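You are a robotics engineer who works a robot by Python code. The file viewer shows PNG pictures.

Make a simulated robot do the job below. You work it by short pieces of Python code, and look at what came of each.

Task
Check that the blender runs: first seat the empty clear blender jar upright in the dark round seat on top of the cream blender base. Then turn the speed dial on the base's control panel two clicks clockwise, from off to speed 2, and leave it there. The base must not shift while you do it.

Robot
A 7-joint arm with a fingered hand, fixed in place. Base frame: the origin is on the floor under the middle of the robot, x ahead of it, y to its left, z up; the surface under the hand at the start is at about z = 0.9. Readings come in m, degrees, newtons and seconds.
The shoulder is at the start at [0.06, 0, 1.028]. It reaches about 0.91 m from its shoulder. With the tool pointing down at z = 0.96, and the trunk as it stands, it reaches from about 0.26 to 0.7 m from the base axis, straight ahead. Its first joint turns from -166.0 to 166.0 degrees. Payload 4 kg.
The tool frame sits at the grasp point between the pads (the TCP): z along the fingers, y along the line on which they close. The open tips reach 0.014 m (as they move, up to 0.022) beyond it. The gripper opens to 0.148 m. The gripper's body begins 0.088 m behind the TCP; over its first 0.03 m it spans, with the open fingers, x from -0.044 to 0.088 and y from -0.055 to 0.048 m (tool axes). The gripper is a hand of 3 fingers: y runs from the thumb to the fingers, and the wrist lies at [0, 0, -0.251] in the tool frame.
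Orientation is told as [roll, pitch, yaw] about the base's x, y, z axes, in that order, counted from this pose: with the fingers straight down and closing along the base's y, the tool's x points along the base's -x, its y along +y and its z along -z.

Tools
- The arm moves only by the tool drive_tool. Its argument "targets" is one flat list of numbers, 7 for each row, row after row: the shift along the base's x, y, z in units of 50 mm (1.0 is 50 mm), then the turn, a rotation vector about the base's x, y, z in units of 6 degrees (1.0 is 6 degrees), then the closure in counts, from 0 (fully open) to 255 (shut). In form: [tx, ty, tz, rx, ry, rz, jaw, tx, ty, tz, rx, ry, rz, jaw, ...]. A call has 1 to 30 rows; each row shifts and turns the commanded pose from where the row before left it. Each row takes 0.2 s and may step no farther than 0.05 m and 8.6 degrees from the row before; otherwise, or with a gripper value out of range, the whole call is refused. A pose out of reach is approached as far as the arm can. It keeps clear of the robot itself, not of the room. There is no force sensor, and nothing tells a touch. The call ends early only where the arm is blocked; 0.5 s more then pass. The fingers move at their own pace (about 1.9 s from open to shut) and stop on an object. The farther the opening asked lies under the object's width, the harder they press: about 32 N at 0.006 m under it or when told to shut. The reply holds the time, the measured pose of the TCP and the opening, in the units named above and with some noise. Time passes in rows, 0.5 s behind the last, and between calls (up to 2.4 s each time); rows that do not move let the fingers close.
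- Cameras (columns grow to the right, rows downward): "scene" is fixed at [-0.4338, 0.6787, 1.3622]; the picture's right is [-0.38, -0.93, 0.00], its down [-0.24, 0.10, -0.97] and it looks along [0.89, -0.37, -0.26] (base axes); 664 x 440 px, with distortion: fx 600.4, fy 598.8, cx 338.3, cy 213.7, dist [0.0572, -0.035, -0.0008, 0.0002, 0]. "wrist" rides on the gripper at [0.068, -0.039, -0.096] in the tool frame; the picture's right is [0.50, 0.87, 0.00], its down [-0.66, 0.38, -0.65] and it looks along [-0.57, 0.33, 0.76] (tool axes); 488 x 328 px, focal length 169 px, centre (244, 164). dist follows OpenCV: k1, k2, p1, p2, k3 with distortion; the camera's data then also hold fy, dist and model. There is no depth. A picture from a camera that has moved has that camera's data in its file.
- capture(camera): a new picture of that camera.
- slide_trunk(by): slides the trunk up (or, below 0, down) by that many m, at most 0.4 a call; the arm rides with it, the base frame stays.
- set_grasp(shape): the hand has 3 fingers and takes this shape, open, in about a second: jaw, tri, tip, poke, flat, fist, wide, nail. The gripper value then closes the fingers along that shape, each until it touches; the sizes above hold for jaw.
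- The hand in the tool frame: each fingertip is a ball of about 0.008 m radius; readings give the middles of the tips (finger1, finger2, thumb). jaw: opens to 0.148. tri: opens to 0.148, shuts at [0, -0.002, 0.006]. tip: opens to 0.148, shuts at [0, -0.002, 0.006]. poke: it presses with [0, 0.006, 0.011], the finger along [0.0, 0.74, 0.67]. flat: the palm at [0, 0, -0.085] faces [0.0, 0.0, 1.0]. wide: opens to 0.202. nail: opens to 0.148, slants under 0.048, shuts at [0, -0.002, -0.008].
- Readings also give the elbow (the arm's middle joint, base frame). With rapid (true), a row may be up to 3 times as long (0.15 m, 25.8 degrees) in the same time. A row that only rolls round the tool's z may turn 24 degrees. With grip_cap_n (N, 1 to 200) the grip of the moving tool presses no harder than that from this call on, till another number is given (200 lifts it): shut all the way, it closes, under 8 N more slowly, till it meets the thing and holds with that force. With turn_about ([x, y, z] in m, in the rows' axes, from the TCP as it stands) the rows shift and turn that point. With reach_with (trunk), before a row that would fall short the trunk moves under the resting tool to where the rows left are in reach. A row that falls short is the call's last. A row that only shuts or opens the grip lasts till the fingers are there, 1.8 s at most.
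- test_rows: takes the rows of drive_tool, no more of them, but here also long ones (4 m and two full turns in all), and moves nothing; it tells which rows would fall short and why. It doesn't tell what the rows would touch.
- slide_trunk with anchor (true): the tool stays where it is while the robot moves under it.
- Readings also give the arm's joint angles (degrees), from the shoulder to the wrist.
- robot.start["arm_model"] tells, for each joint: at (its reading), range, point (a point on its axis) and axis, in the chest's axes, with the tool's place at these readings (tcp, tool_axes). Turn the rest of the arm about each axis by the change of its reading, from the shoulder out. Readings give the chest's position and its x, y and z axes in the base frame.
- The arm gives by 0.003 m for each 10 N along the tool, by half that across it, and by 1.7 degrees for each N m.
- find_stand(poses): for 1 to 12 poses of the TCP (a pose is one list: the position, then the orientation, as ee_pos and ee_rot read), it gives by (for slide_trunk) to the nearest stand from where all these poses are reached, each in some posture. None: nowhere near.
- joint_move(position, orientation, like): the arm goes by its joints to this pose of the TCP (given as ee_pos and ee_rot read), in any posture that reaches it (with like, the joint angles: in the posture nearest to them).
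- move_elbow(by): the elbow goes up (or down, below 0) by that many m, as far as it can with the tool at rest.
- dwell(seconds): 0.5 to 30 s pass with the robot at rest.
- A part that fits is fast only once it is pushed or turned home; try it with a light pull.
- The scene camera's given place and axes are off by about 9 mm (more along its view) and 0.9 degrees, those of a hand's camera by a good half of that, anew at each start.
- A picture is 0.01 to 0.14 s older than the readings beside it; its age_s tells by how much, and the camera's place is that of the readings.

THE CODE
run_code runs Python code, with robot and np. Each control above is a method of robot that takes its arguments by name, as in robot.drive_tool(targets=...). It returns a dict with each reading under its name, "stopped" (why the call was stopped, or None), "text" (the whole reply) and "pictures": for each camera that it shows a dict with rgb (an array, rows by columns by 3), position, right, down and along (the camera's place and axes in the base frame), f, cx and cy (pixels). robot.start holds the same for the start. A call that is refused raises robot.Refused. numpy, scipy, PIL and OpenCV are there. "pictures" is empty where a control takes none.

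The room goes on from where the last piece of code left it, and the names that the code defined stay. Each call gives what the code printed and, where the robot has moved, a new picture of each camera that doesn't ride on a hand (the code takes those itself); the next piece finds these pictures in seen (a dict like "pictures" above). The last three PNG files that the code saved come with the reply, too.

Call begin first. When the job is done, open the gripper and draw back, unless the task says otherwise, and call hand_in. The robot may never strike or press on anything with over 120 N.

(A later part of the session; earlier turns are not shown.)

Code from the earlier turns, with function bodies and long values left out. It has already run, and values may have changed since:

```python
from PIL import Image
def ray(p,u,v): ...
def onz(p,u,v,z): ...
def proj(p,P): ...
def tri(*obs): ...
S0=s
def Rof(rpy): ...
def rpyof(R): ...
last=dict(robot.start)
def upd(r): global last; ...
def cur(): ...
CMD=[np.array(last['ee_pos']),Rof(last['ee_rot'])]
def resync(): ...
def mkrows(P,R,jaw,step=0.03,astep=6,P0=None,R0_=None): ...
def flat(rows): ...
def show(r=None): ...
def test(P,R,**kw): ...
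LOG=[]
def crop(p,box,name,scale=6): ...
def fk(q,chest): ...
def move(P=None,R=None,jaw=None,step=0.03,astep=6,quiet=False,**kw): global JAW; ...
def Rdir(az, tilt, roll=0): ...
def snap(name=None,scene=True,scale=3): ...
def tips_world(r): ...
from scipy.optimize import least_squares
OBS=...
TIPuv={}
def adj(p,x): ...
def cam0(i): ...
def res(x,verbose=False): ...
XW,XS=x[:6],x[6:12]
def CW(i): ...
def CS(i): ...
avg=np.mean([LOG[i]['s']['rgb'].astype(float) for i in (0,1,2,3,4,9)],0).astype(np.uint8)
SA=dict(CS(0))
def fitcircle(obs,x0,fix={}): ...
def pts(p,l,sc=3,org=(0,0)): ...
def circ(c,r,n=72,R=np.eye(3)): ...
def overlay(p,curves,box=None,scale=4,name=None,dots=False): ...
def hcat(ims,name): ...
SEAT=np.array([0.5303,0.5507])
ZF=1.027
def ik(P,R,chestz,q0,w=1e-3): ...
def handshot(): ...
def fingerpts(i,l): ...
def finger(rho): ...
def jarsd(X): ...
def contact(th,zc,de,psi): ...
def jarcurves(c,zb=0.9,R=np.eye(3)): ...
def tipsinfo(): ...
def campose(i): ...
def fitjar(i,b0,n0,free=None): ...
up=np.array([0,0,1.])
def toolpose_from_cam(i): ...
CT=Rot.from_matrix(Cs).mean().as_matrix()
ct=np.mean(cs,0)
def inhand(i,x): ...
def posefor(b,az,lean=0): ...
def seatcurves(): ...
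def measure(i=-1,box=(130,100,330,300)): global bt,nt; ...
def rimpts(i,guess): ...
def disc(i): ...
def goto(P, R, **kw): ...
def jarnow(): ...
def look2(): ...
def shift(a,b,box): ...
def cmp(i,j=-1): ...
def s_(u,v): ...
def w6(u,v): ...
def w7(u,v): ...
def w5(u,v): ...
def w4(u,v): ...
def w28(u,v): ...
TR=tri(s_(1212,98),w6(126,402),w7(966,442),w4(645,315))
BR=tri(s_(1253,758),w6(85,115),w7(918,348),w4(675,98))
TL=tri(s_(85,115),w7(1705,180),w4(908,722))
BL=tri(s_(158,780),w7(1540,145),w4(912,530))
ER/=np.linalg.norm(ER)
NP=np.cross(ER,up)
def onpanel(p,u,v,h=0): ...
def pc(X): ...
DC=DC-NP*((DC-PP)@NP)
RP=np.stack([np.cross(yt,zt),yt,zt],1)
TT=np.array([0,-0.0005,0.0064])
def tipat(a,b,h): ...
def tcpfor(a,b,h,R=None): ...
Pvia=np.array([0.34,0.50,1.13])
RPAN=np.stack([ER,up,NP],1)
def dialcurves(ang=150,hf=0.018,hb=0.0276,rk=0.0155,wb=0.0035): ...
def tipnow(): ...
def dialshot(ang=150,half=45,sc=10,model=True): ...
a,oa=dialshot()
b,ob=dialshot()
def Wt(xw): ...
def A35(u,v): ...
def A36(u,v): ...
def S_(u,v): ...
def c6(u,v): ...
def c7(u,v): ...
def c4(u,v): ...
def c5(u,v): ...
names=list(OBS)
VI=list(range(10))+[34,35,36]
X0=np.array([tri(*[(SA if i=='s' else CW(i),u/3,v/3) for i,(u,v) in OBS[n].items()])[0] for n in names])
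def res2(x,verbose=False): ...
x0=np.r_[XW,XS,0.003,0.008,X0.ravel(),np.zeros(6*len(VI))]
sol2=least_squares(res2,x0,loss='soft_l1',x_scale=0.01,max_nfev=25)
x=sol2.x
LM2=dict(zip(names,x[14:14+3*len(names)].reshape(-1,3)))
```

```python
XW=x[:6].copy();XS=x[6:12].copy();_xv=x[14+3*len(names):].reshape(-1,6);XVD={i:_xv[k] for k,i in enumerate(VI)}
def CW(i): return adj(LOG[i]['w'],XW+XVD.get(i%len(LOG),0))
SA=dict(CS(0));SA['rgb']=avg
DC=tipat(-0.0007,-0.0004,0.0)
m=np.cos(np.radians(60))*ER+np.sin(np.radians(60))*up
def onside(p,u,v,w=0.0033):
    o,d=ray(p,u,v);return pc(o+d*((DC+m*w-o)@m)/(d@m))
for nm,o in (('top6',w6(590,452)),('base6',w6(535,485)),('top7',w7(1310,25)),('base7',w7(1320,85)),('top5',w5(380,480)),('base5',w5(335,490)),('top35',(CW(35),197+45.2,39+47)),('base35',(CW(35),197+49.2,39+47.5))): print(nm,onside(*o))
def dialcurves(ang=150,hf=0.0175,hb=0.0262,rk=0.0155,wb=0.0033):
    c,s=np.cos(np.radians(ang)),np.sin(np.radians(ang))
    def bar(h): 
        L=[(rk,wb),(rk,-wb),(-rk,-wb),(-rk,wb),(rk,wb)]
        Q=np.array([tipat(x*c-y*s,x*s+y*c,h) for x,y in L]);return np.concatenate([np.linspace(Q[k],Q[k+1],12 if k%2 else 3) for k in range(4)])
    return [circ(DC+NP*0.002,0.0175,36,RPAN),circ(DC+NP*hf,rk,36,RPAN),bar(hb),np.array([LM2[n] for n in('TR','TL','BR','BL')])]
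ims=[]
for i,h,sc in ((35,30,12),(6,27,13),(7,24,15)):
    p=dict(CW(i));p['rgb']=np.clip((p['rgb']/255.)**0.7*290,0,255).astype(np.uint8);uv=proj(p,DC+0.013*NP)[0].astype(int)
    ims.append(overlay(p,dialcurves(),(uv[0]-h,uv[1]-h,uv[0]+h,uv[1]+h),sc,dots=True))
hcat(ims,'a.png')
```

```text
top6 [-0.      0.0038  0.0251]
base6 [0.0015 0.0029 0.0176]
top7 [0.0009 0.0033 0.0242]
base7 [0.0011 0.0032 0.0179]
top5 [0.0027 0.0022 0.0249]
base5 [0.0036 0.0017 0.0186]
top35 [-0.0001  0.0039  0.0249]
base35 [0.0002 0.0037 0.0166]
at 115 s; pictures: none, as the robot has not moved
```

```python
def tip_for(ang,along=0.012,lat=0.0113):
    c,s=np.cos(np.radians(ang)),np.sin(np.radians(ang));return along*c-lat*s,along*s+lat*c
def tipgo(a,b,h,step=0.002,it=1,tol=0.0007):
    for k in range(it):
        e=tipat(a,b,h)-(np.array(last['ee_pos'])+Rof(last['ee_rot'])@TT)
        if k and np.linalg.norm(e)<tol:break
        move(CMD[0]+e*(1 if k==0 else 0.6),step=step,quiet=True)
a0,b0=tip_for(150,0.011,0.016);print(a0,b0)
tipgo(a0,b0,0.042,0.005);tipnow()
tipgo(a0,b0,0.034,0.002);upd(robot.dwell(seconds=0.5));tipnow();show()
def dialshot(ang=150,half=40,sc=11,model=True):
    snap();p=dict(CW(-1));p['rgb']=np.clip((p['rgb']/255.)**0.7*290,0,255).astype(np.uint8)
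    uv=proj(p,DC+0.015*NP)[0].astype(int);P,R=toolpose_from_cam(len(LOG)-1);t=P+R@np.array(last['fingertips'][2])
    Rc=np.stack([p['right'],p['down'],p['along']],1)
    return overlay(p,dialcurves(ang)+[circ(t,0.008,24,Rc)] if model else [],(uv[0]-half,uv[1]-half,uv[0]+half,uv[1]+half),sc,dots=True)
dialshot().save('a.png')
Image.fromarray(LOG[-1]['w']['rgb']).resize((1464,984),Image.LANCZOS).save('w1.png')
def basechk(): print('base shift px',shift(LOG[28]['s']['rgb'],LOG[-1]['s']['rgb'],(140,240,246,290)))
basechk()
```

```text
-0.017526279441628823 -0.008356406460551021
tip (right,up,out) [-0.0182 -0.0052  0.0408] r 0.0189 ang 196.0 thumb [-0.0002, -0.0005, 0.0064]
tip (right,up,out) [-0.0174 -0.0088  0.0352] r 0.0195 ang 206.8 thumb [-0.0002, -0.0005, 0.0064]
t 118.7 pos [0.425, 0.6241, 0.9487] rot [58.7, 53.3, -111.5] gap 0.0 stop None q [-67.4, 79.9, 26.3, 49.4, 71.8, -77.3, -0.7] elbow [0.1741, 0.3173, 1.1804] trunk [-0.589, 0.001]
snap 37
base shift px (array([ 0.  , -0.01]), 0.999)
at 119 s; pictures: scene, a.png, w1.png
```

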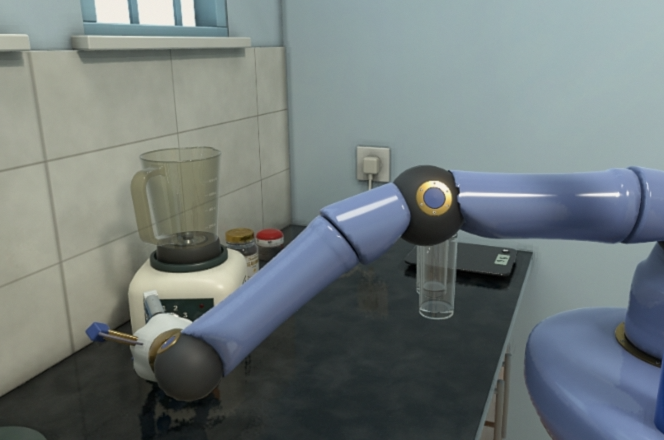

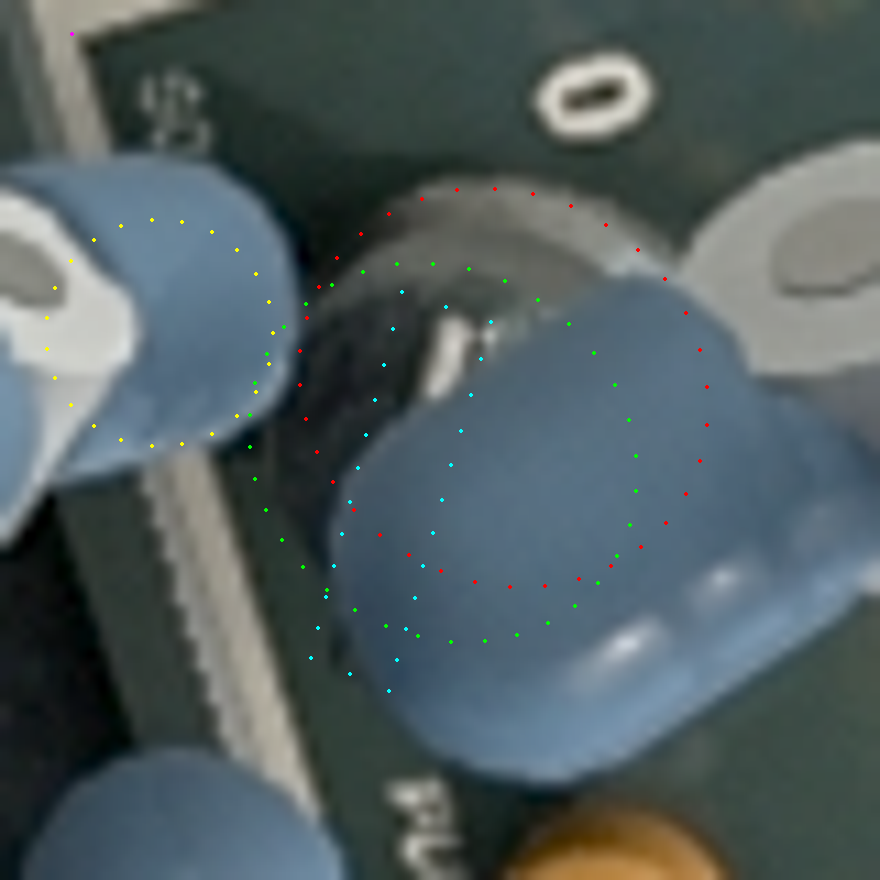

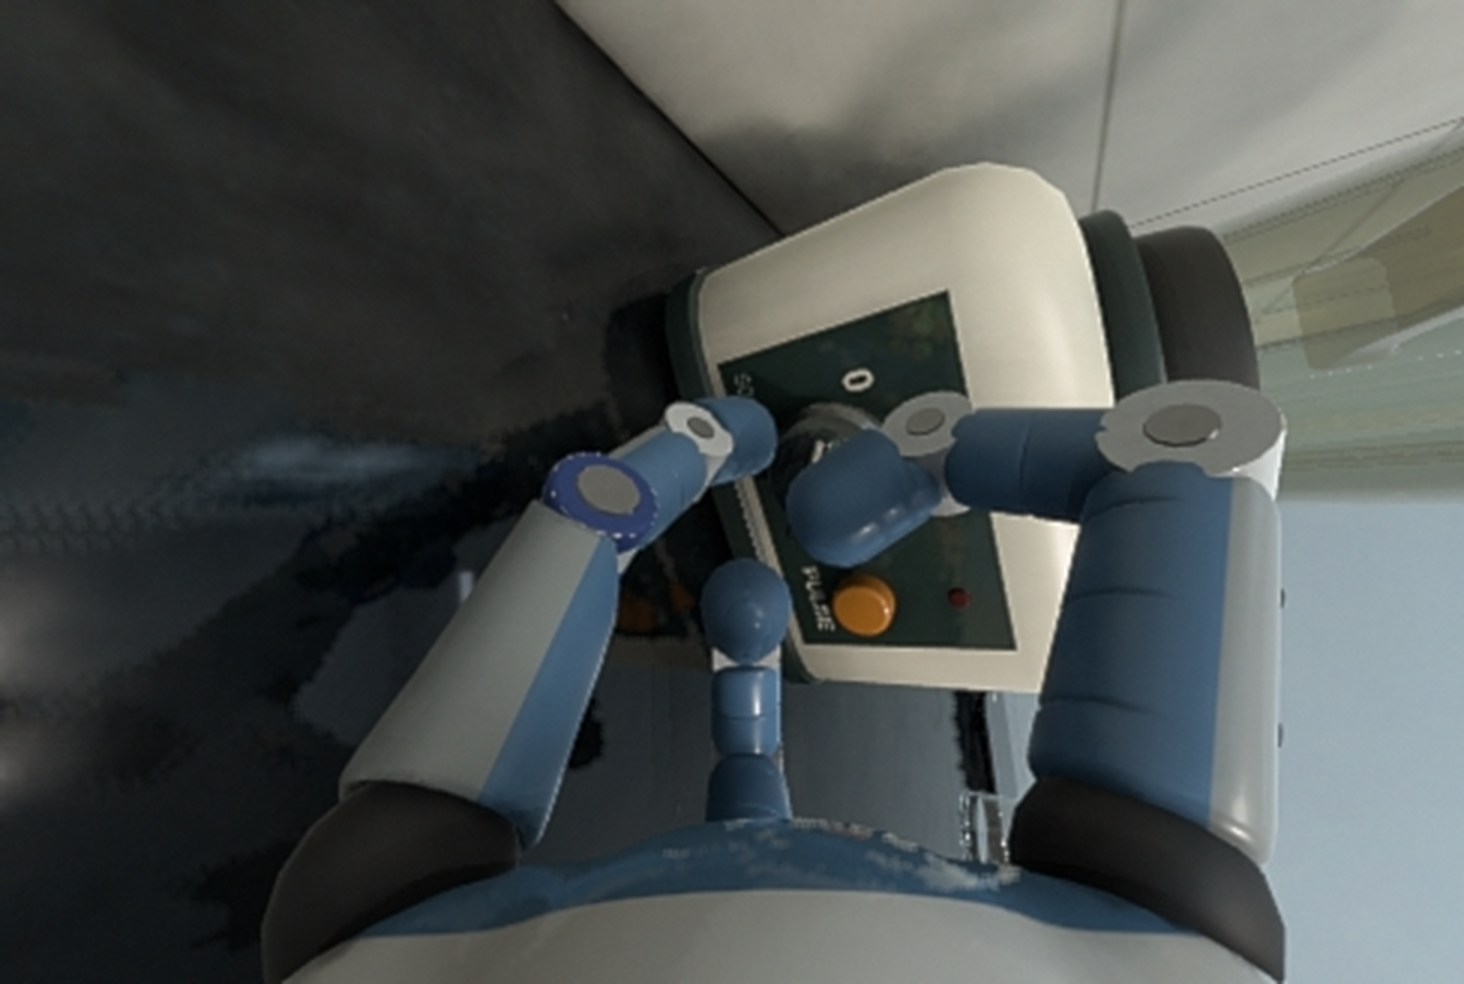

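```python
H=0.0268
tipgo(a0,b0,H,0.0015);upd(robot.dwell(seconds=0.5));tipnow()
i1=dialshot(sc=8)
tipgo(*tip_for(150,0.0115),H,0.001);upd(robot.dwell(seconds=0.5));tipnow()
i2=dialshot(sc=8);basechk()
tipgo(*tip_for(138,0.0115),H,0.001);upd(robot.dwell(seconds=0.5));tipnow();show()
i3=dialshot(138,sc=8);basechk()
hcat([i1,i2,i3],'a.png')
```

```text
tip (right,up,out) [-0.0166 -0.0094  0.0251] r 0.0191 ang 209.5 thumb [-0.0002, -0.0005, 0.0064]
snap 38
tip (right,up,out) [-0.016  -0.0037  0.0276] r 0.0165 ang 193.0 thumb [-0.0002, -0.0005, 0.0064]
snap 39
base shift px (array([-0.03, -0.03]), 0.998)
tip (right,up,out) [-0.0152 -0.0012  0.0267] r 0.0153 ang 184.4 thumb [0.0001, -0.0011, 0.0061]
t 124.4 pos [0.4324, 0.6183, 0.9563] rot [58.7, 53.3, -111.5] gap 0.0 stop None q [-66.1, 78.0, 26.2, 52.1, 71.6, -77.0, -0.1] elbow [0.1801, 0.3135, 1.192] trunk [-0.589, 0.001]
snap 40
base shift px (array([-0.05, -0.07]), 0.995)
at 124 s; pictures: scene, a.png
```

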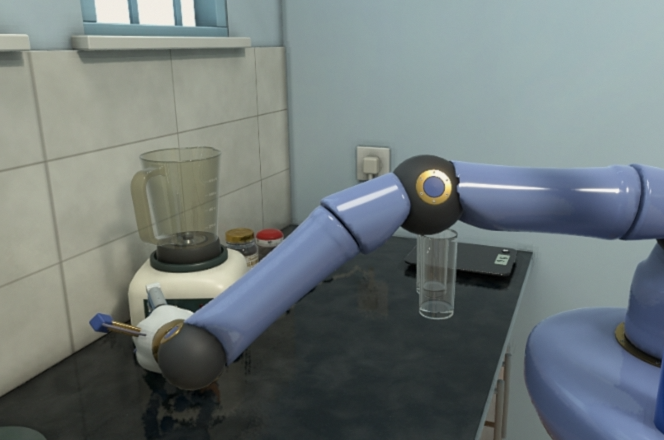

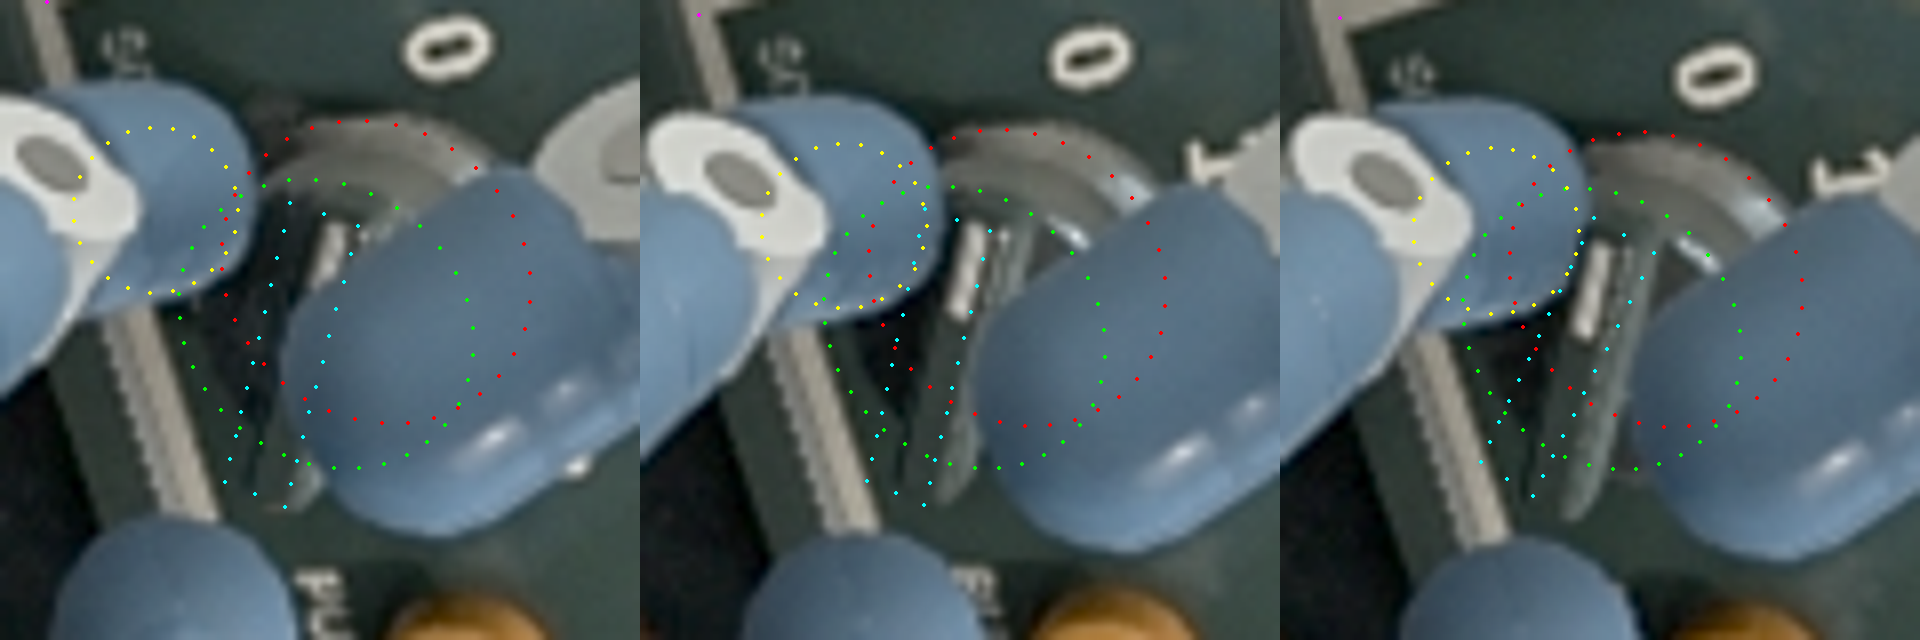

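```python
def basechk(): print('base shift px',shift(LOG[28]['s']['rgb'],LOG[-1]['s']['rgb'],(126,236,200,281)))
ims=[]
for ang in (130,122,114):
    tipgo(*tip_for(ang,0.012),H-0.0003,0.001);upd(robot.dwell(seconds=0.5));tipnow()
    ims.append(dialshot(ang,sc=8));basechk()
    sh=shift(LOG[28]['s']['rgb'],LOG[-1]['s']['rgb'],(126,236,200,281))[0]
    if np.abs(sh).max()>0.4: print('base moves');break
hcat(ims,'a.png');show()
```

```text
tip (right,up,out) [-0.0156  0.001   0.0276] r 0.0157 ang 176.4 thumb [-0.0002, -0.0003, 0.0055]
snap 41
base shift px (array([-0.02, -0.  ]), 1.0)
tip (right,up,out) [-0.0147  0.0057  0.0284] r 0.0157 ang 158.6 thumb [-0.0005, 0.0012, 0.0054]
snap 42
base shift px (array([-0.02, -0.  ]), 1.0)
tip (right,up,out) [-0.0146  0.0064  0.0258] r 0.0159 ang 156.2 thumb [-0.0001, -0.0002, 0.0058]
snap 43
base shift px (array([-0.01,  0.  ]), 1.0)
t 129.7 pos [0.4332, 0.6182, 0.9635] rot [58.6, 53.4, -111.4] gap 0.0 stop None q [-65.9, 77.1, 26.4, 52.8, 71.8, -77.1, -0.5] elbow [0.1819, 0.3121, 1.1975] trunk [-0.589, 0.001]
at 130 s; pictures: scene, a.png
```

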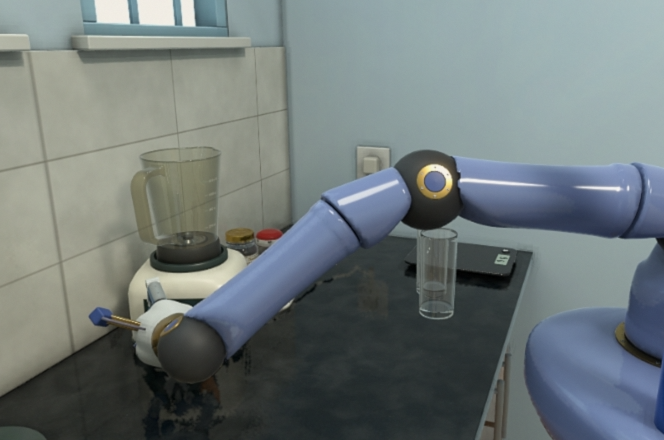

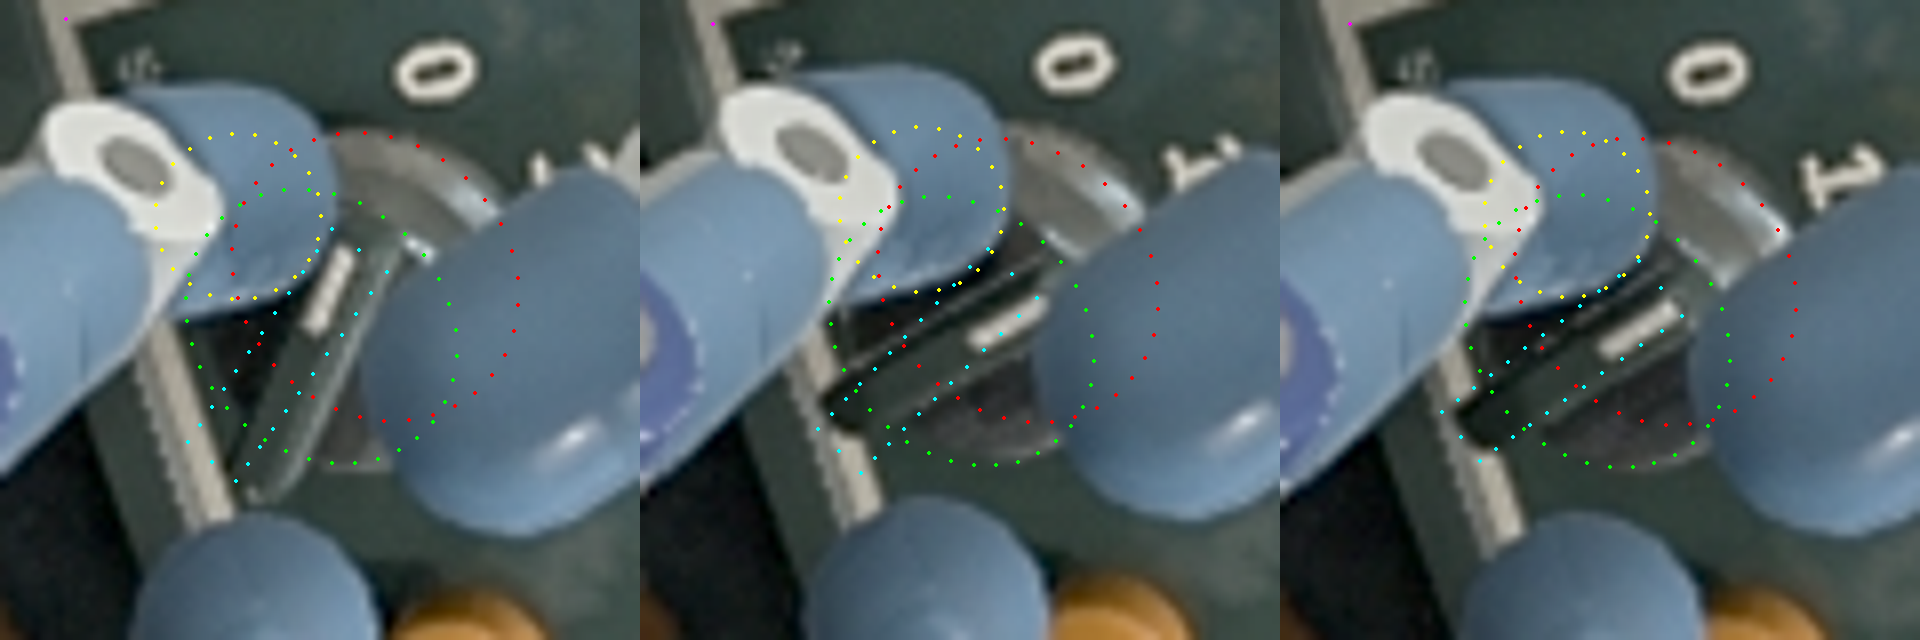

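```python
ims=[]
for ang in (104,95,87):
    tipgo(*tip_for(ang,0.0117),H-0.0003,0.001);upd(robot.dwell(seconds=0.5));tipnow()
    ims.append(dialshot(ang,sc=8));basechk()
    sh=shift(LOG[28]['s']['rgb'],LOG[-1]['s']['rgb'],(126,236,200,281))[0]
    if np.abs(sh).max()>0.4: print('base moves');break
hcat(ims,'a.png');show()
```

```text
tip (right,up,out) [-0.0118  0.0092  0.0265] r 0.0150 ang 142.0 thumb [-0.0001, -0.0002, 0.0058]
snap 44
base shift px (array([-0.02, -0.03]), 0.999)
tip (right,up,out) [-0.0144  0.0104  0.0281] r 0.0178 ang 144.2 thumb [0.0002, -0.0012, 0.0055]
snap 45
base shift px (array([-0.01, -0.03]), 0.999)
tip (right,up,out) [-0.006   0.0154  0.0257] r 0.0166 ang 111.2 thumb [0.0003, 0.0038, 0.0046]
snap 46
base shift px (array([ 0.03, -0.08]), 0.995)
t 134.7 pos [0.4302, 0.6134, 0.9698] rot [58.6, 53.4, -111.4] gap 0.0 stop None q [-65.4, 75.2, 26.6, 55.8, 71.9, -77.8, 0.6] elbow [0.1829, 0.3072, 1.2074] trunk [-0.589, 0.001]
at 135 s; pictures: scene, a.png
```

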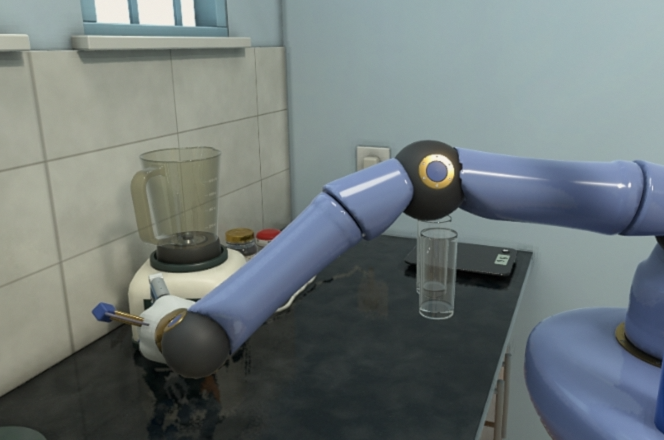

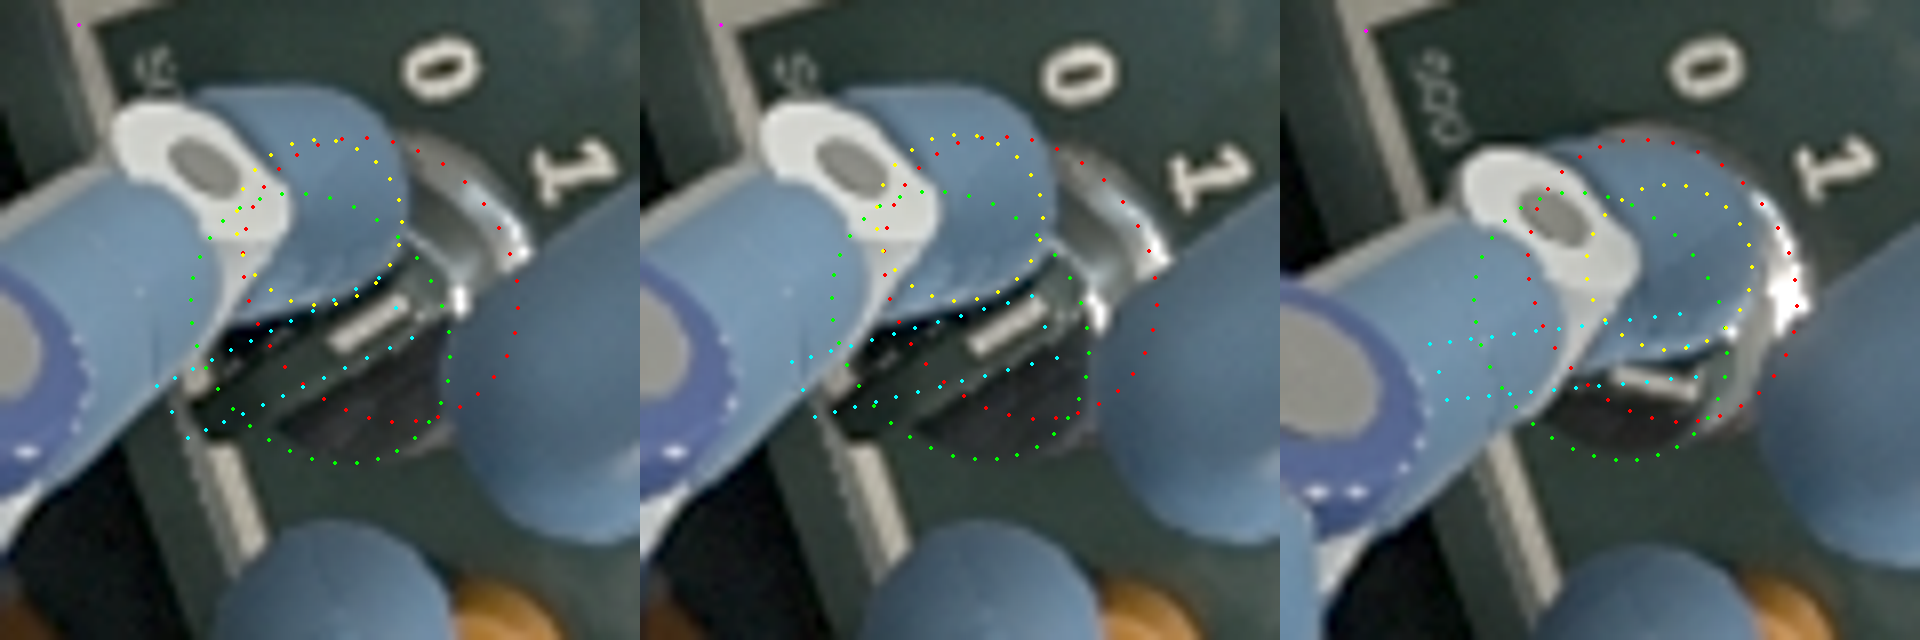

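```python
move(CMD[0]-0.003*ER+0.001*up+0.003*NP,step=0.0015,quiet=True)
move(CMD[0]-0.002*ER+0.014*NP,step=0.003,quiet=True);tipnow()
move(CMD[0]+0.02*NP+0.005*up,step=0.008,quiet=True)
move(tcpfor(0.05,0.02,0.065),RP,step=0.012);upd(robot.dwell(seconds=0.5));tipnow()
a=dialshot(70,half=50,sc=9);b=overlay(CW(-1),[],None,2)
a.save('a.png');Image.fromarray(LOG[-1]['w']['rgb']).resize((1464,984),Image.LANCZOS).save('w1.png');basechk()
```

```text
tip (right,up,out) [-0.0124  0.015   0.0437] r 0.0195 ang 129.5 thumb [-0.0004, 0.0003, 0.0058]
t 139.8 pos [0.3715, 0.5748, 0.9785] rot [58.7, 53.4, -111.3] gap 0.0 stop None q [-65.8, 66.9, 28.1, 75.2, 73.2, -84.4, 11.3] elbow [0.1779, 0.3009, 1.2569] trunk [-0.589, 0.001]
tip (right,up,out) [0.0491 0.0211 0.067 ] r 0.0535 ang 23.3 thumb [-0.0004, 0.0003, 0.0058]
snap 47
base shift px (array([-0.02, -0.02]), 1.0)
at 140 s; pictures: scene, a.png, w1.png
```

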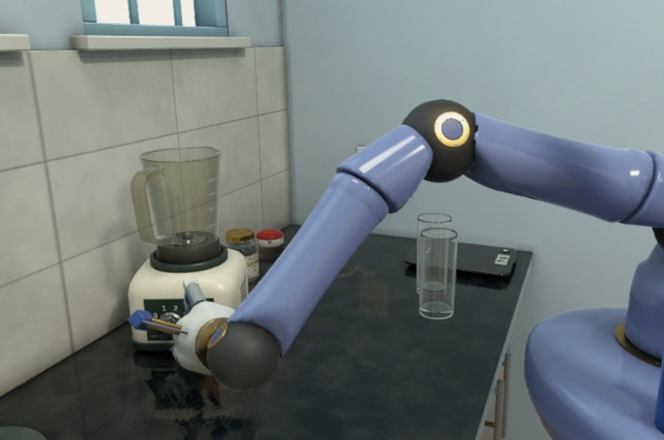

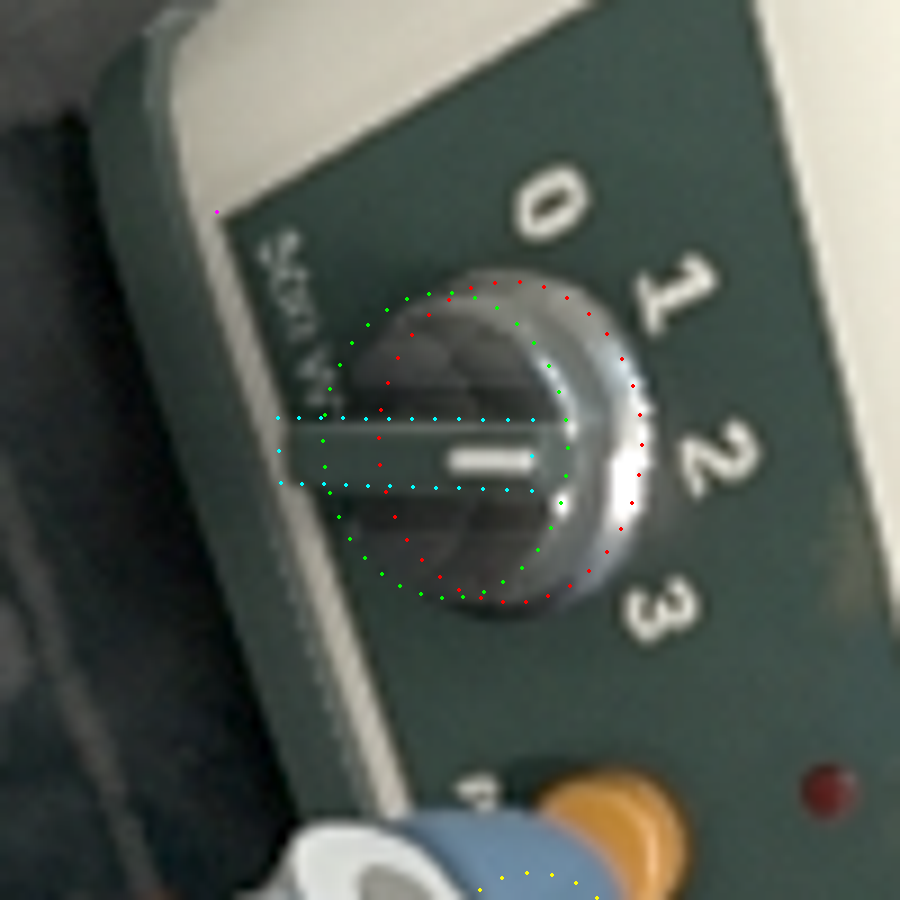

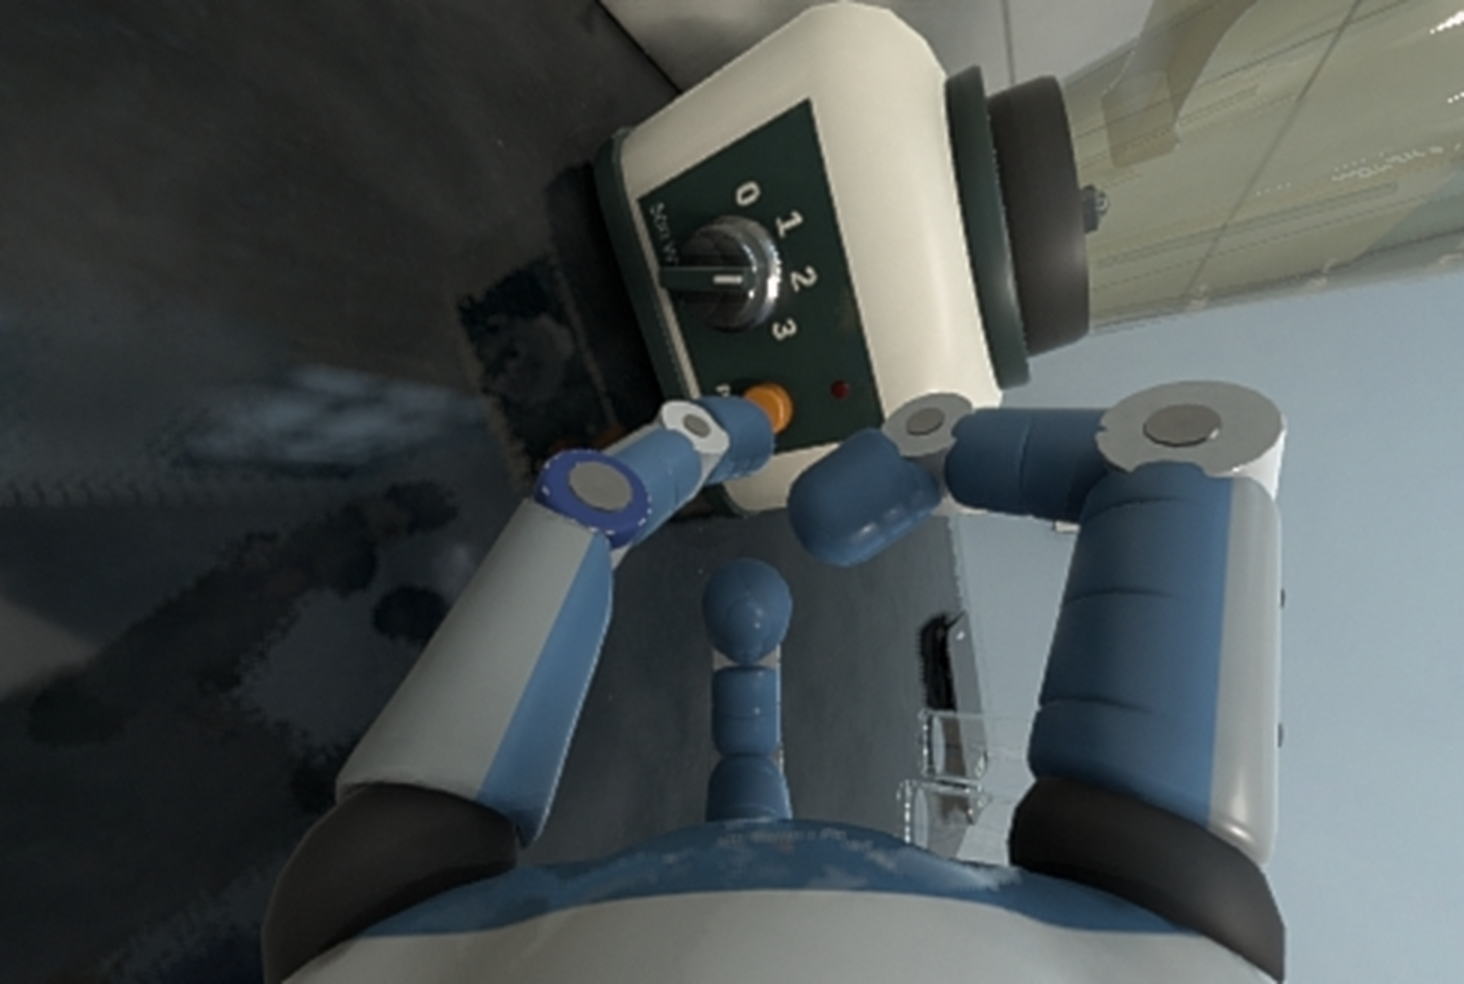

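```python
move([0.335,0.55,1.06],RP,step=0.02,quiet=True)
move([0.33,0.47,1.18],RP,step=0.025)
snap('w1.png')
Rf=Rdir(40,35,60);print(test([0.33,0.36,1.25],Rf))
move([0.33,0.36,1.25],Rf,step=0.02,astep=4)
upd(robot.set_grasp(shape='jaw'));JAW=0
upd(robot.dwell(seconds=2));show()
snap('w2.png')
a=overlay(CS(0),[],(110,130,290,360),4);b=overlay(CS(-1),jarcurves(SEAT,ZF),(110,130,290,360),4,dots=True)
hcat([a,b],'a.png')
print('base',shift(LOG[0]['s']['rgb'],LOG[-1]['s']['rgb'],(188,275,252,352)),'jar',shift(LOG[28]['s']['rgb'],LOG[-1]['s']['rgb'],(130,145,225,262)))
for i in (0,28,-1): print('lamp',LOG[i]['s']['rgb'][305:308,200:203].reshape(-1,3).mean(0))
```

```text
t 143.3 pos [0.3269, 0.4703, 1.1801] rot [58.5, 53.3, -111.2] gap 0.0 stop None q [-57.0, 31.1, 37.8, 104.1, 87.3, -87.0, 5.9] elbow [0.1476, 0.1788, 1.4266] trunk [-0.589, 0.001]
snap 48
every row is in reach
fingertips at the last pose, as now bent (base frame): [[0.301, 0.365, 1.277], [0.33, 0.351, 1.286], [0.33, 0.364, 1.245]]
t 149.8 pos [0.3266, 0.3605, 1.2495] rot [31.4, -17.0, -24.5] gap 0.0 stop None q [-104.2, -11.3, -38.4, 111.7, 151.2, -47.5, -171.8] elbow [0.0907, -0.0306, 1.4866] trunk [-0.589, 0.001]
t 152.9 pos [0.3266, 0.3607, 1.2493] rot [31.4, -16.9, -24.4] gap 0.1457 stop None q [-104.1, -11.3, -38.2, 111.7, 151.2, -47.4, -171.7] elbow [0.0927, -0.0312, 1.4884] trunk [-0.589, 0.001]
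snap 49
base (array([ 0.04, -0.01]), 0.999) jar (array([-0.04, -0.02]), 0.993)
lamp [38.2222 23.2222 18.4444]
lamp [38.4444 23.7778 18.6667]
lamp [38.4444 23.6667 18.6667]
at 153 s; pictures: scene, w1.png, w2.png, a.png
```

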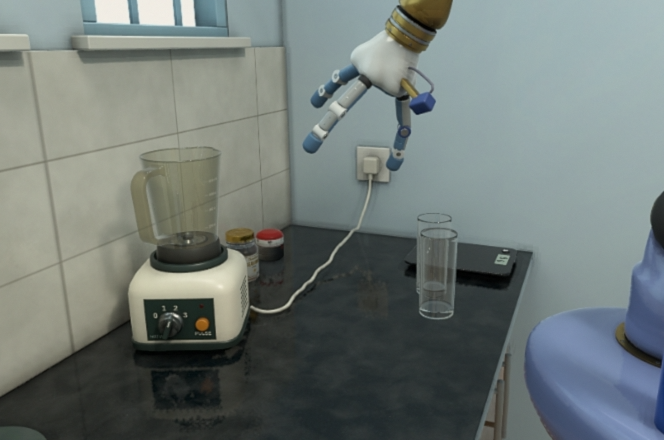

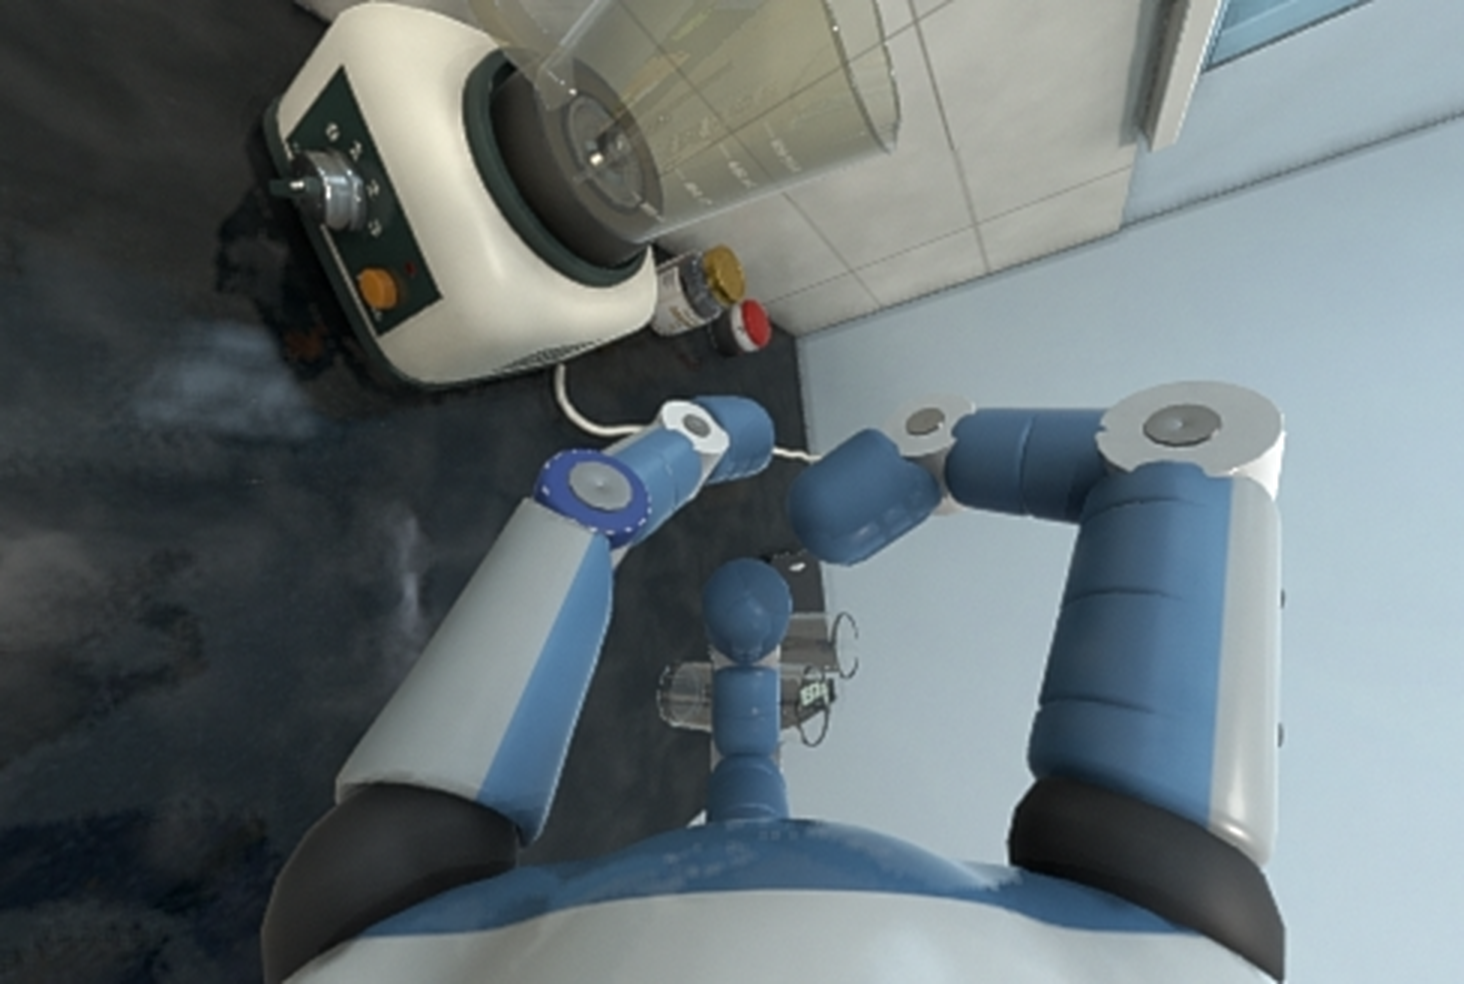

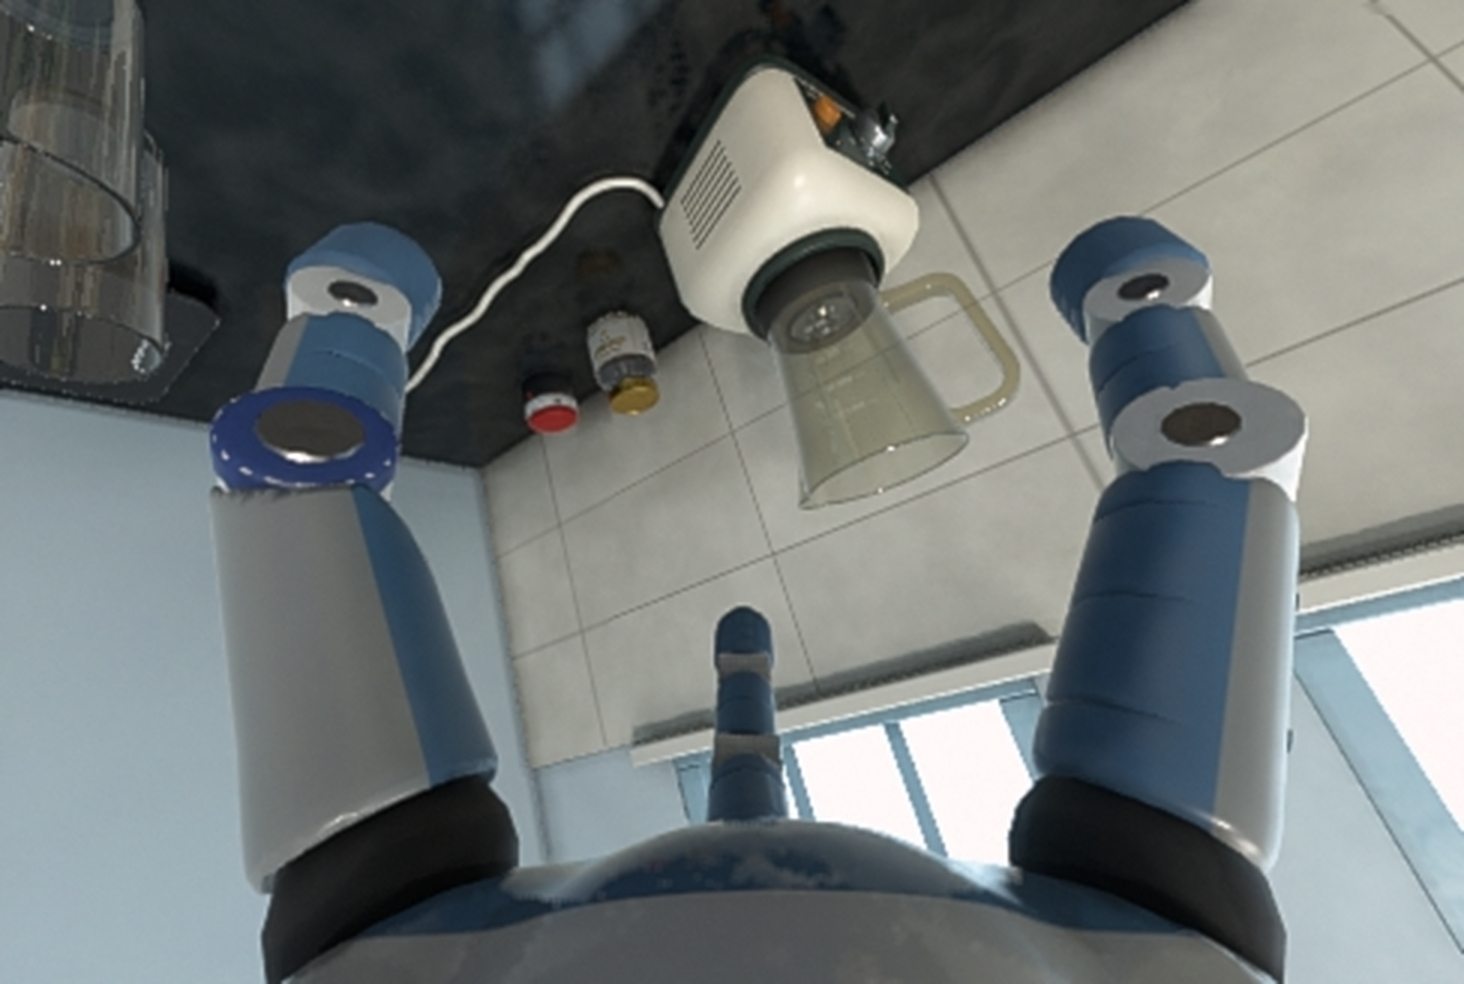

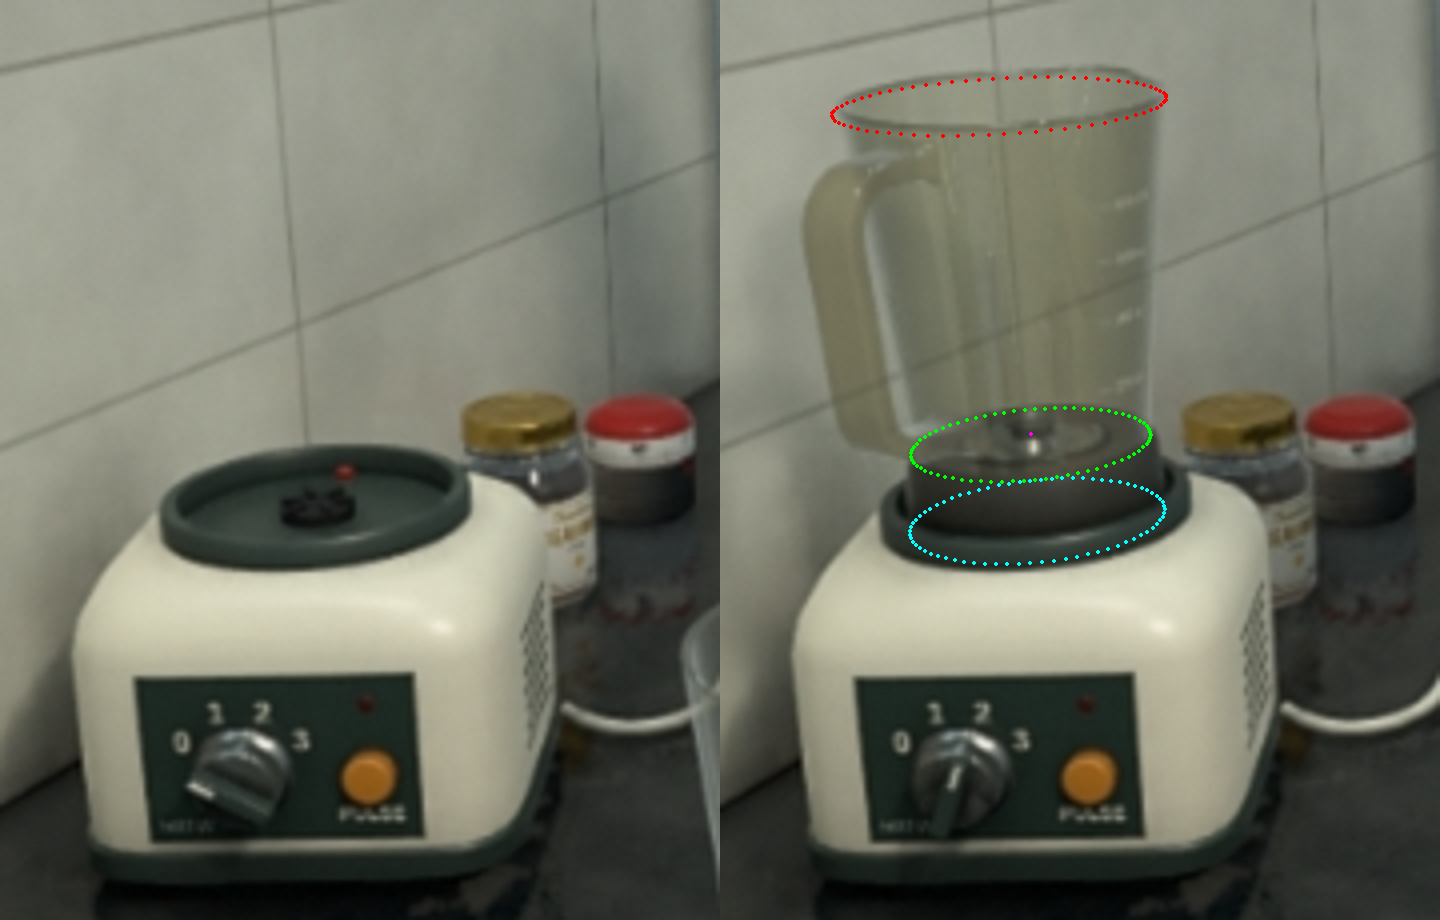

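```python
def bright(p,g=0.55):
    p=dict(p);p['rgb']=np.clip((p['rgb']/255.)**g*300,0,255).astype(np.uint8);return p
SE=LM2['coup'][:2]
cv=[circ(np.r_[SE,1.0600],0.0485),circ(np.r_[SE,1.037],0.061),circ(np.r_[SE,1.027],0.061)]
hcat([overlay(bright(CW(47)),cv,(300,10,390,140),8,dots=True),overlay(bright(CW(48)),cv,(145,5,235,105),10,dots=True)],'a.png')
cv2_=[circ(np.r_[SE,1.027],0.055),circ(np.r_[SE,1.037],0.061)]
hcat([overlay(bright(CW(6)),cv2_,(185,90,290,170),9,dots=True),overlay(bright(CW(9)),cv2_,(90,15,190,115),9,dots=True)],'b.png')
sa=dict(CS(0));sa['rgb']=avg
sb=dict(CS(-1));sb['rgb']=np.mean([LOG[i]['s']['rgb'].astype(float) for i in (28,35,36,37,38,39,40,47,49)],0).astype(np.uint8)
hcat([overlay(bright(sa),cv2_,(143,220,235,280),10,dots=True),overlay(bright(sb),cv,(143,220,235,280),10,dots=True)],'c.png')
```

```text
at 153 s; pictures: a.png, b.png, c.png
```

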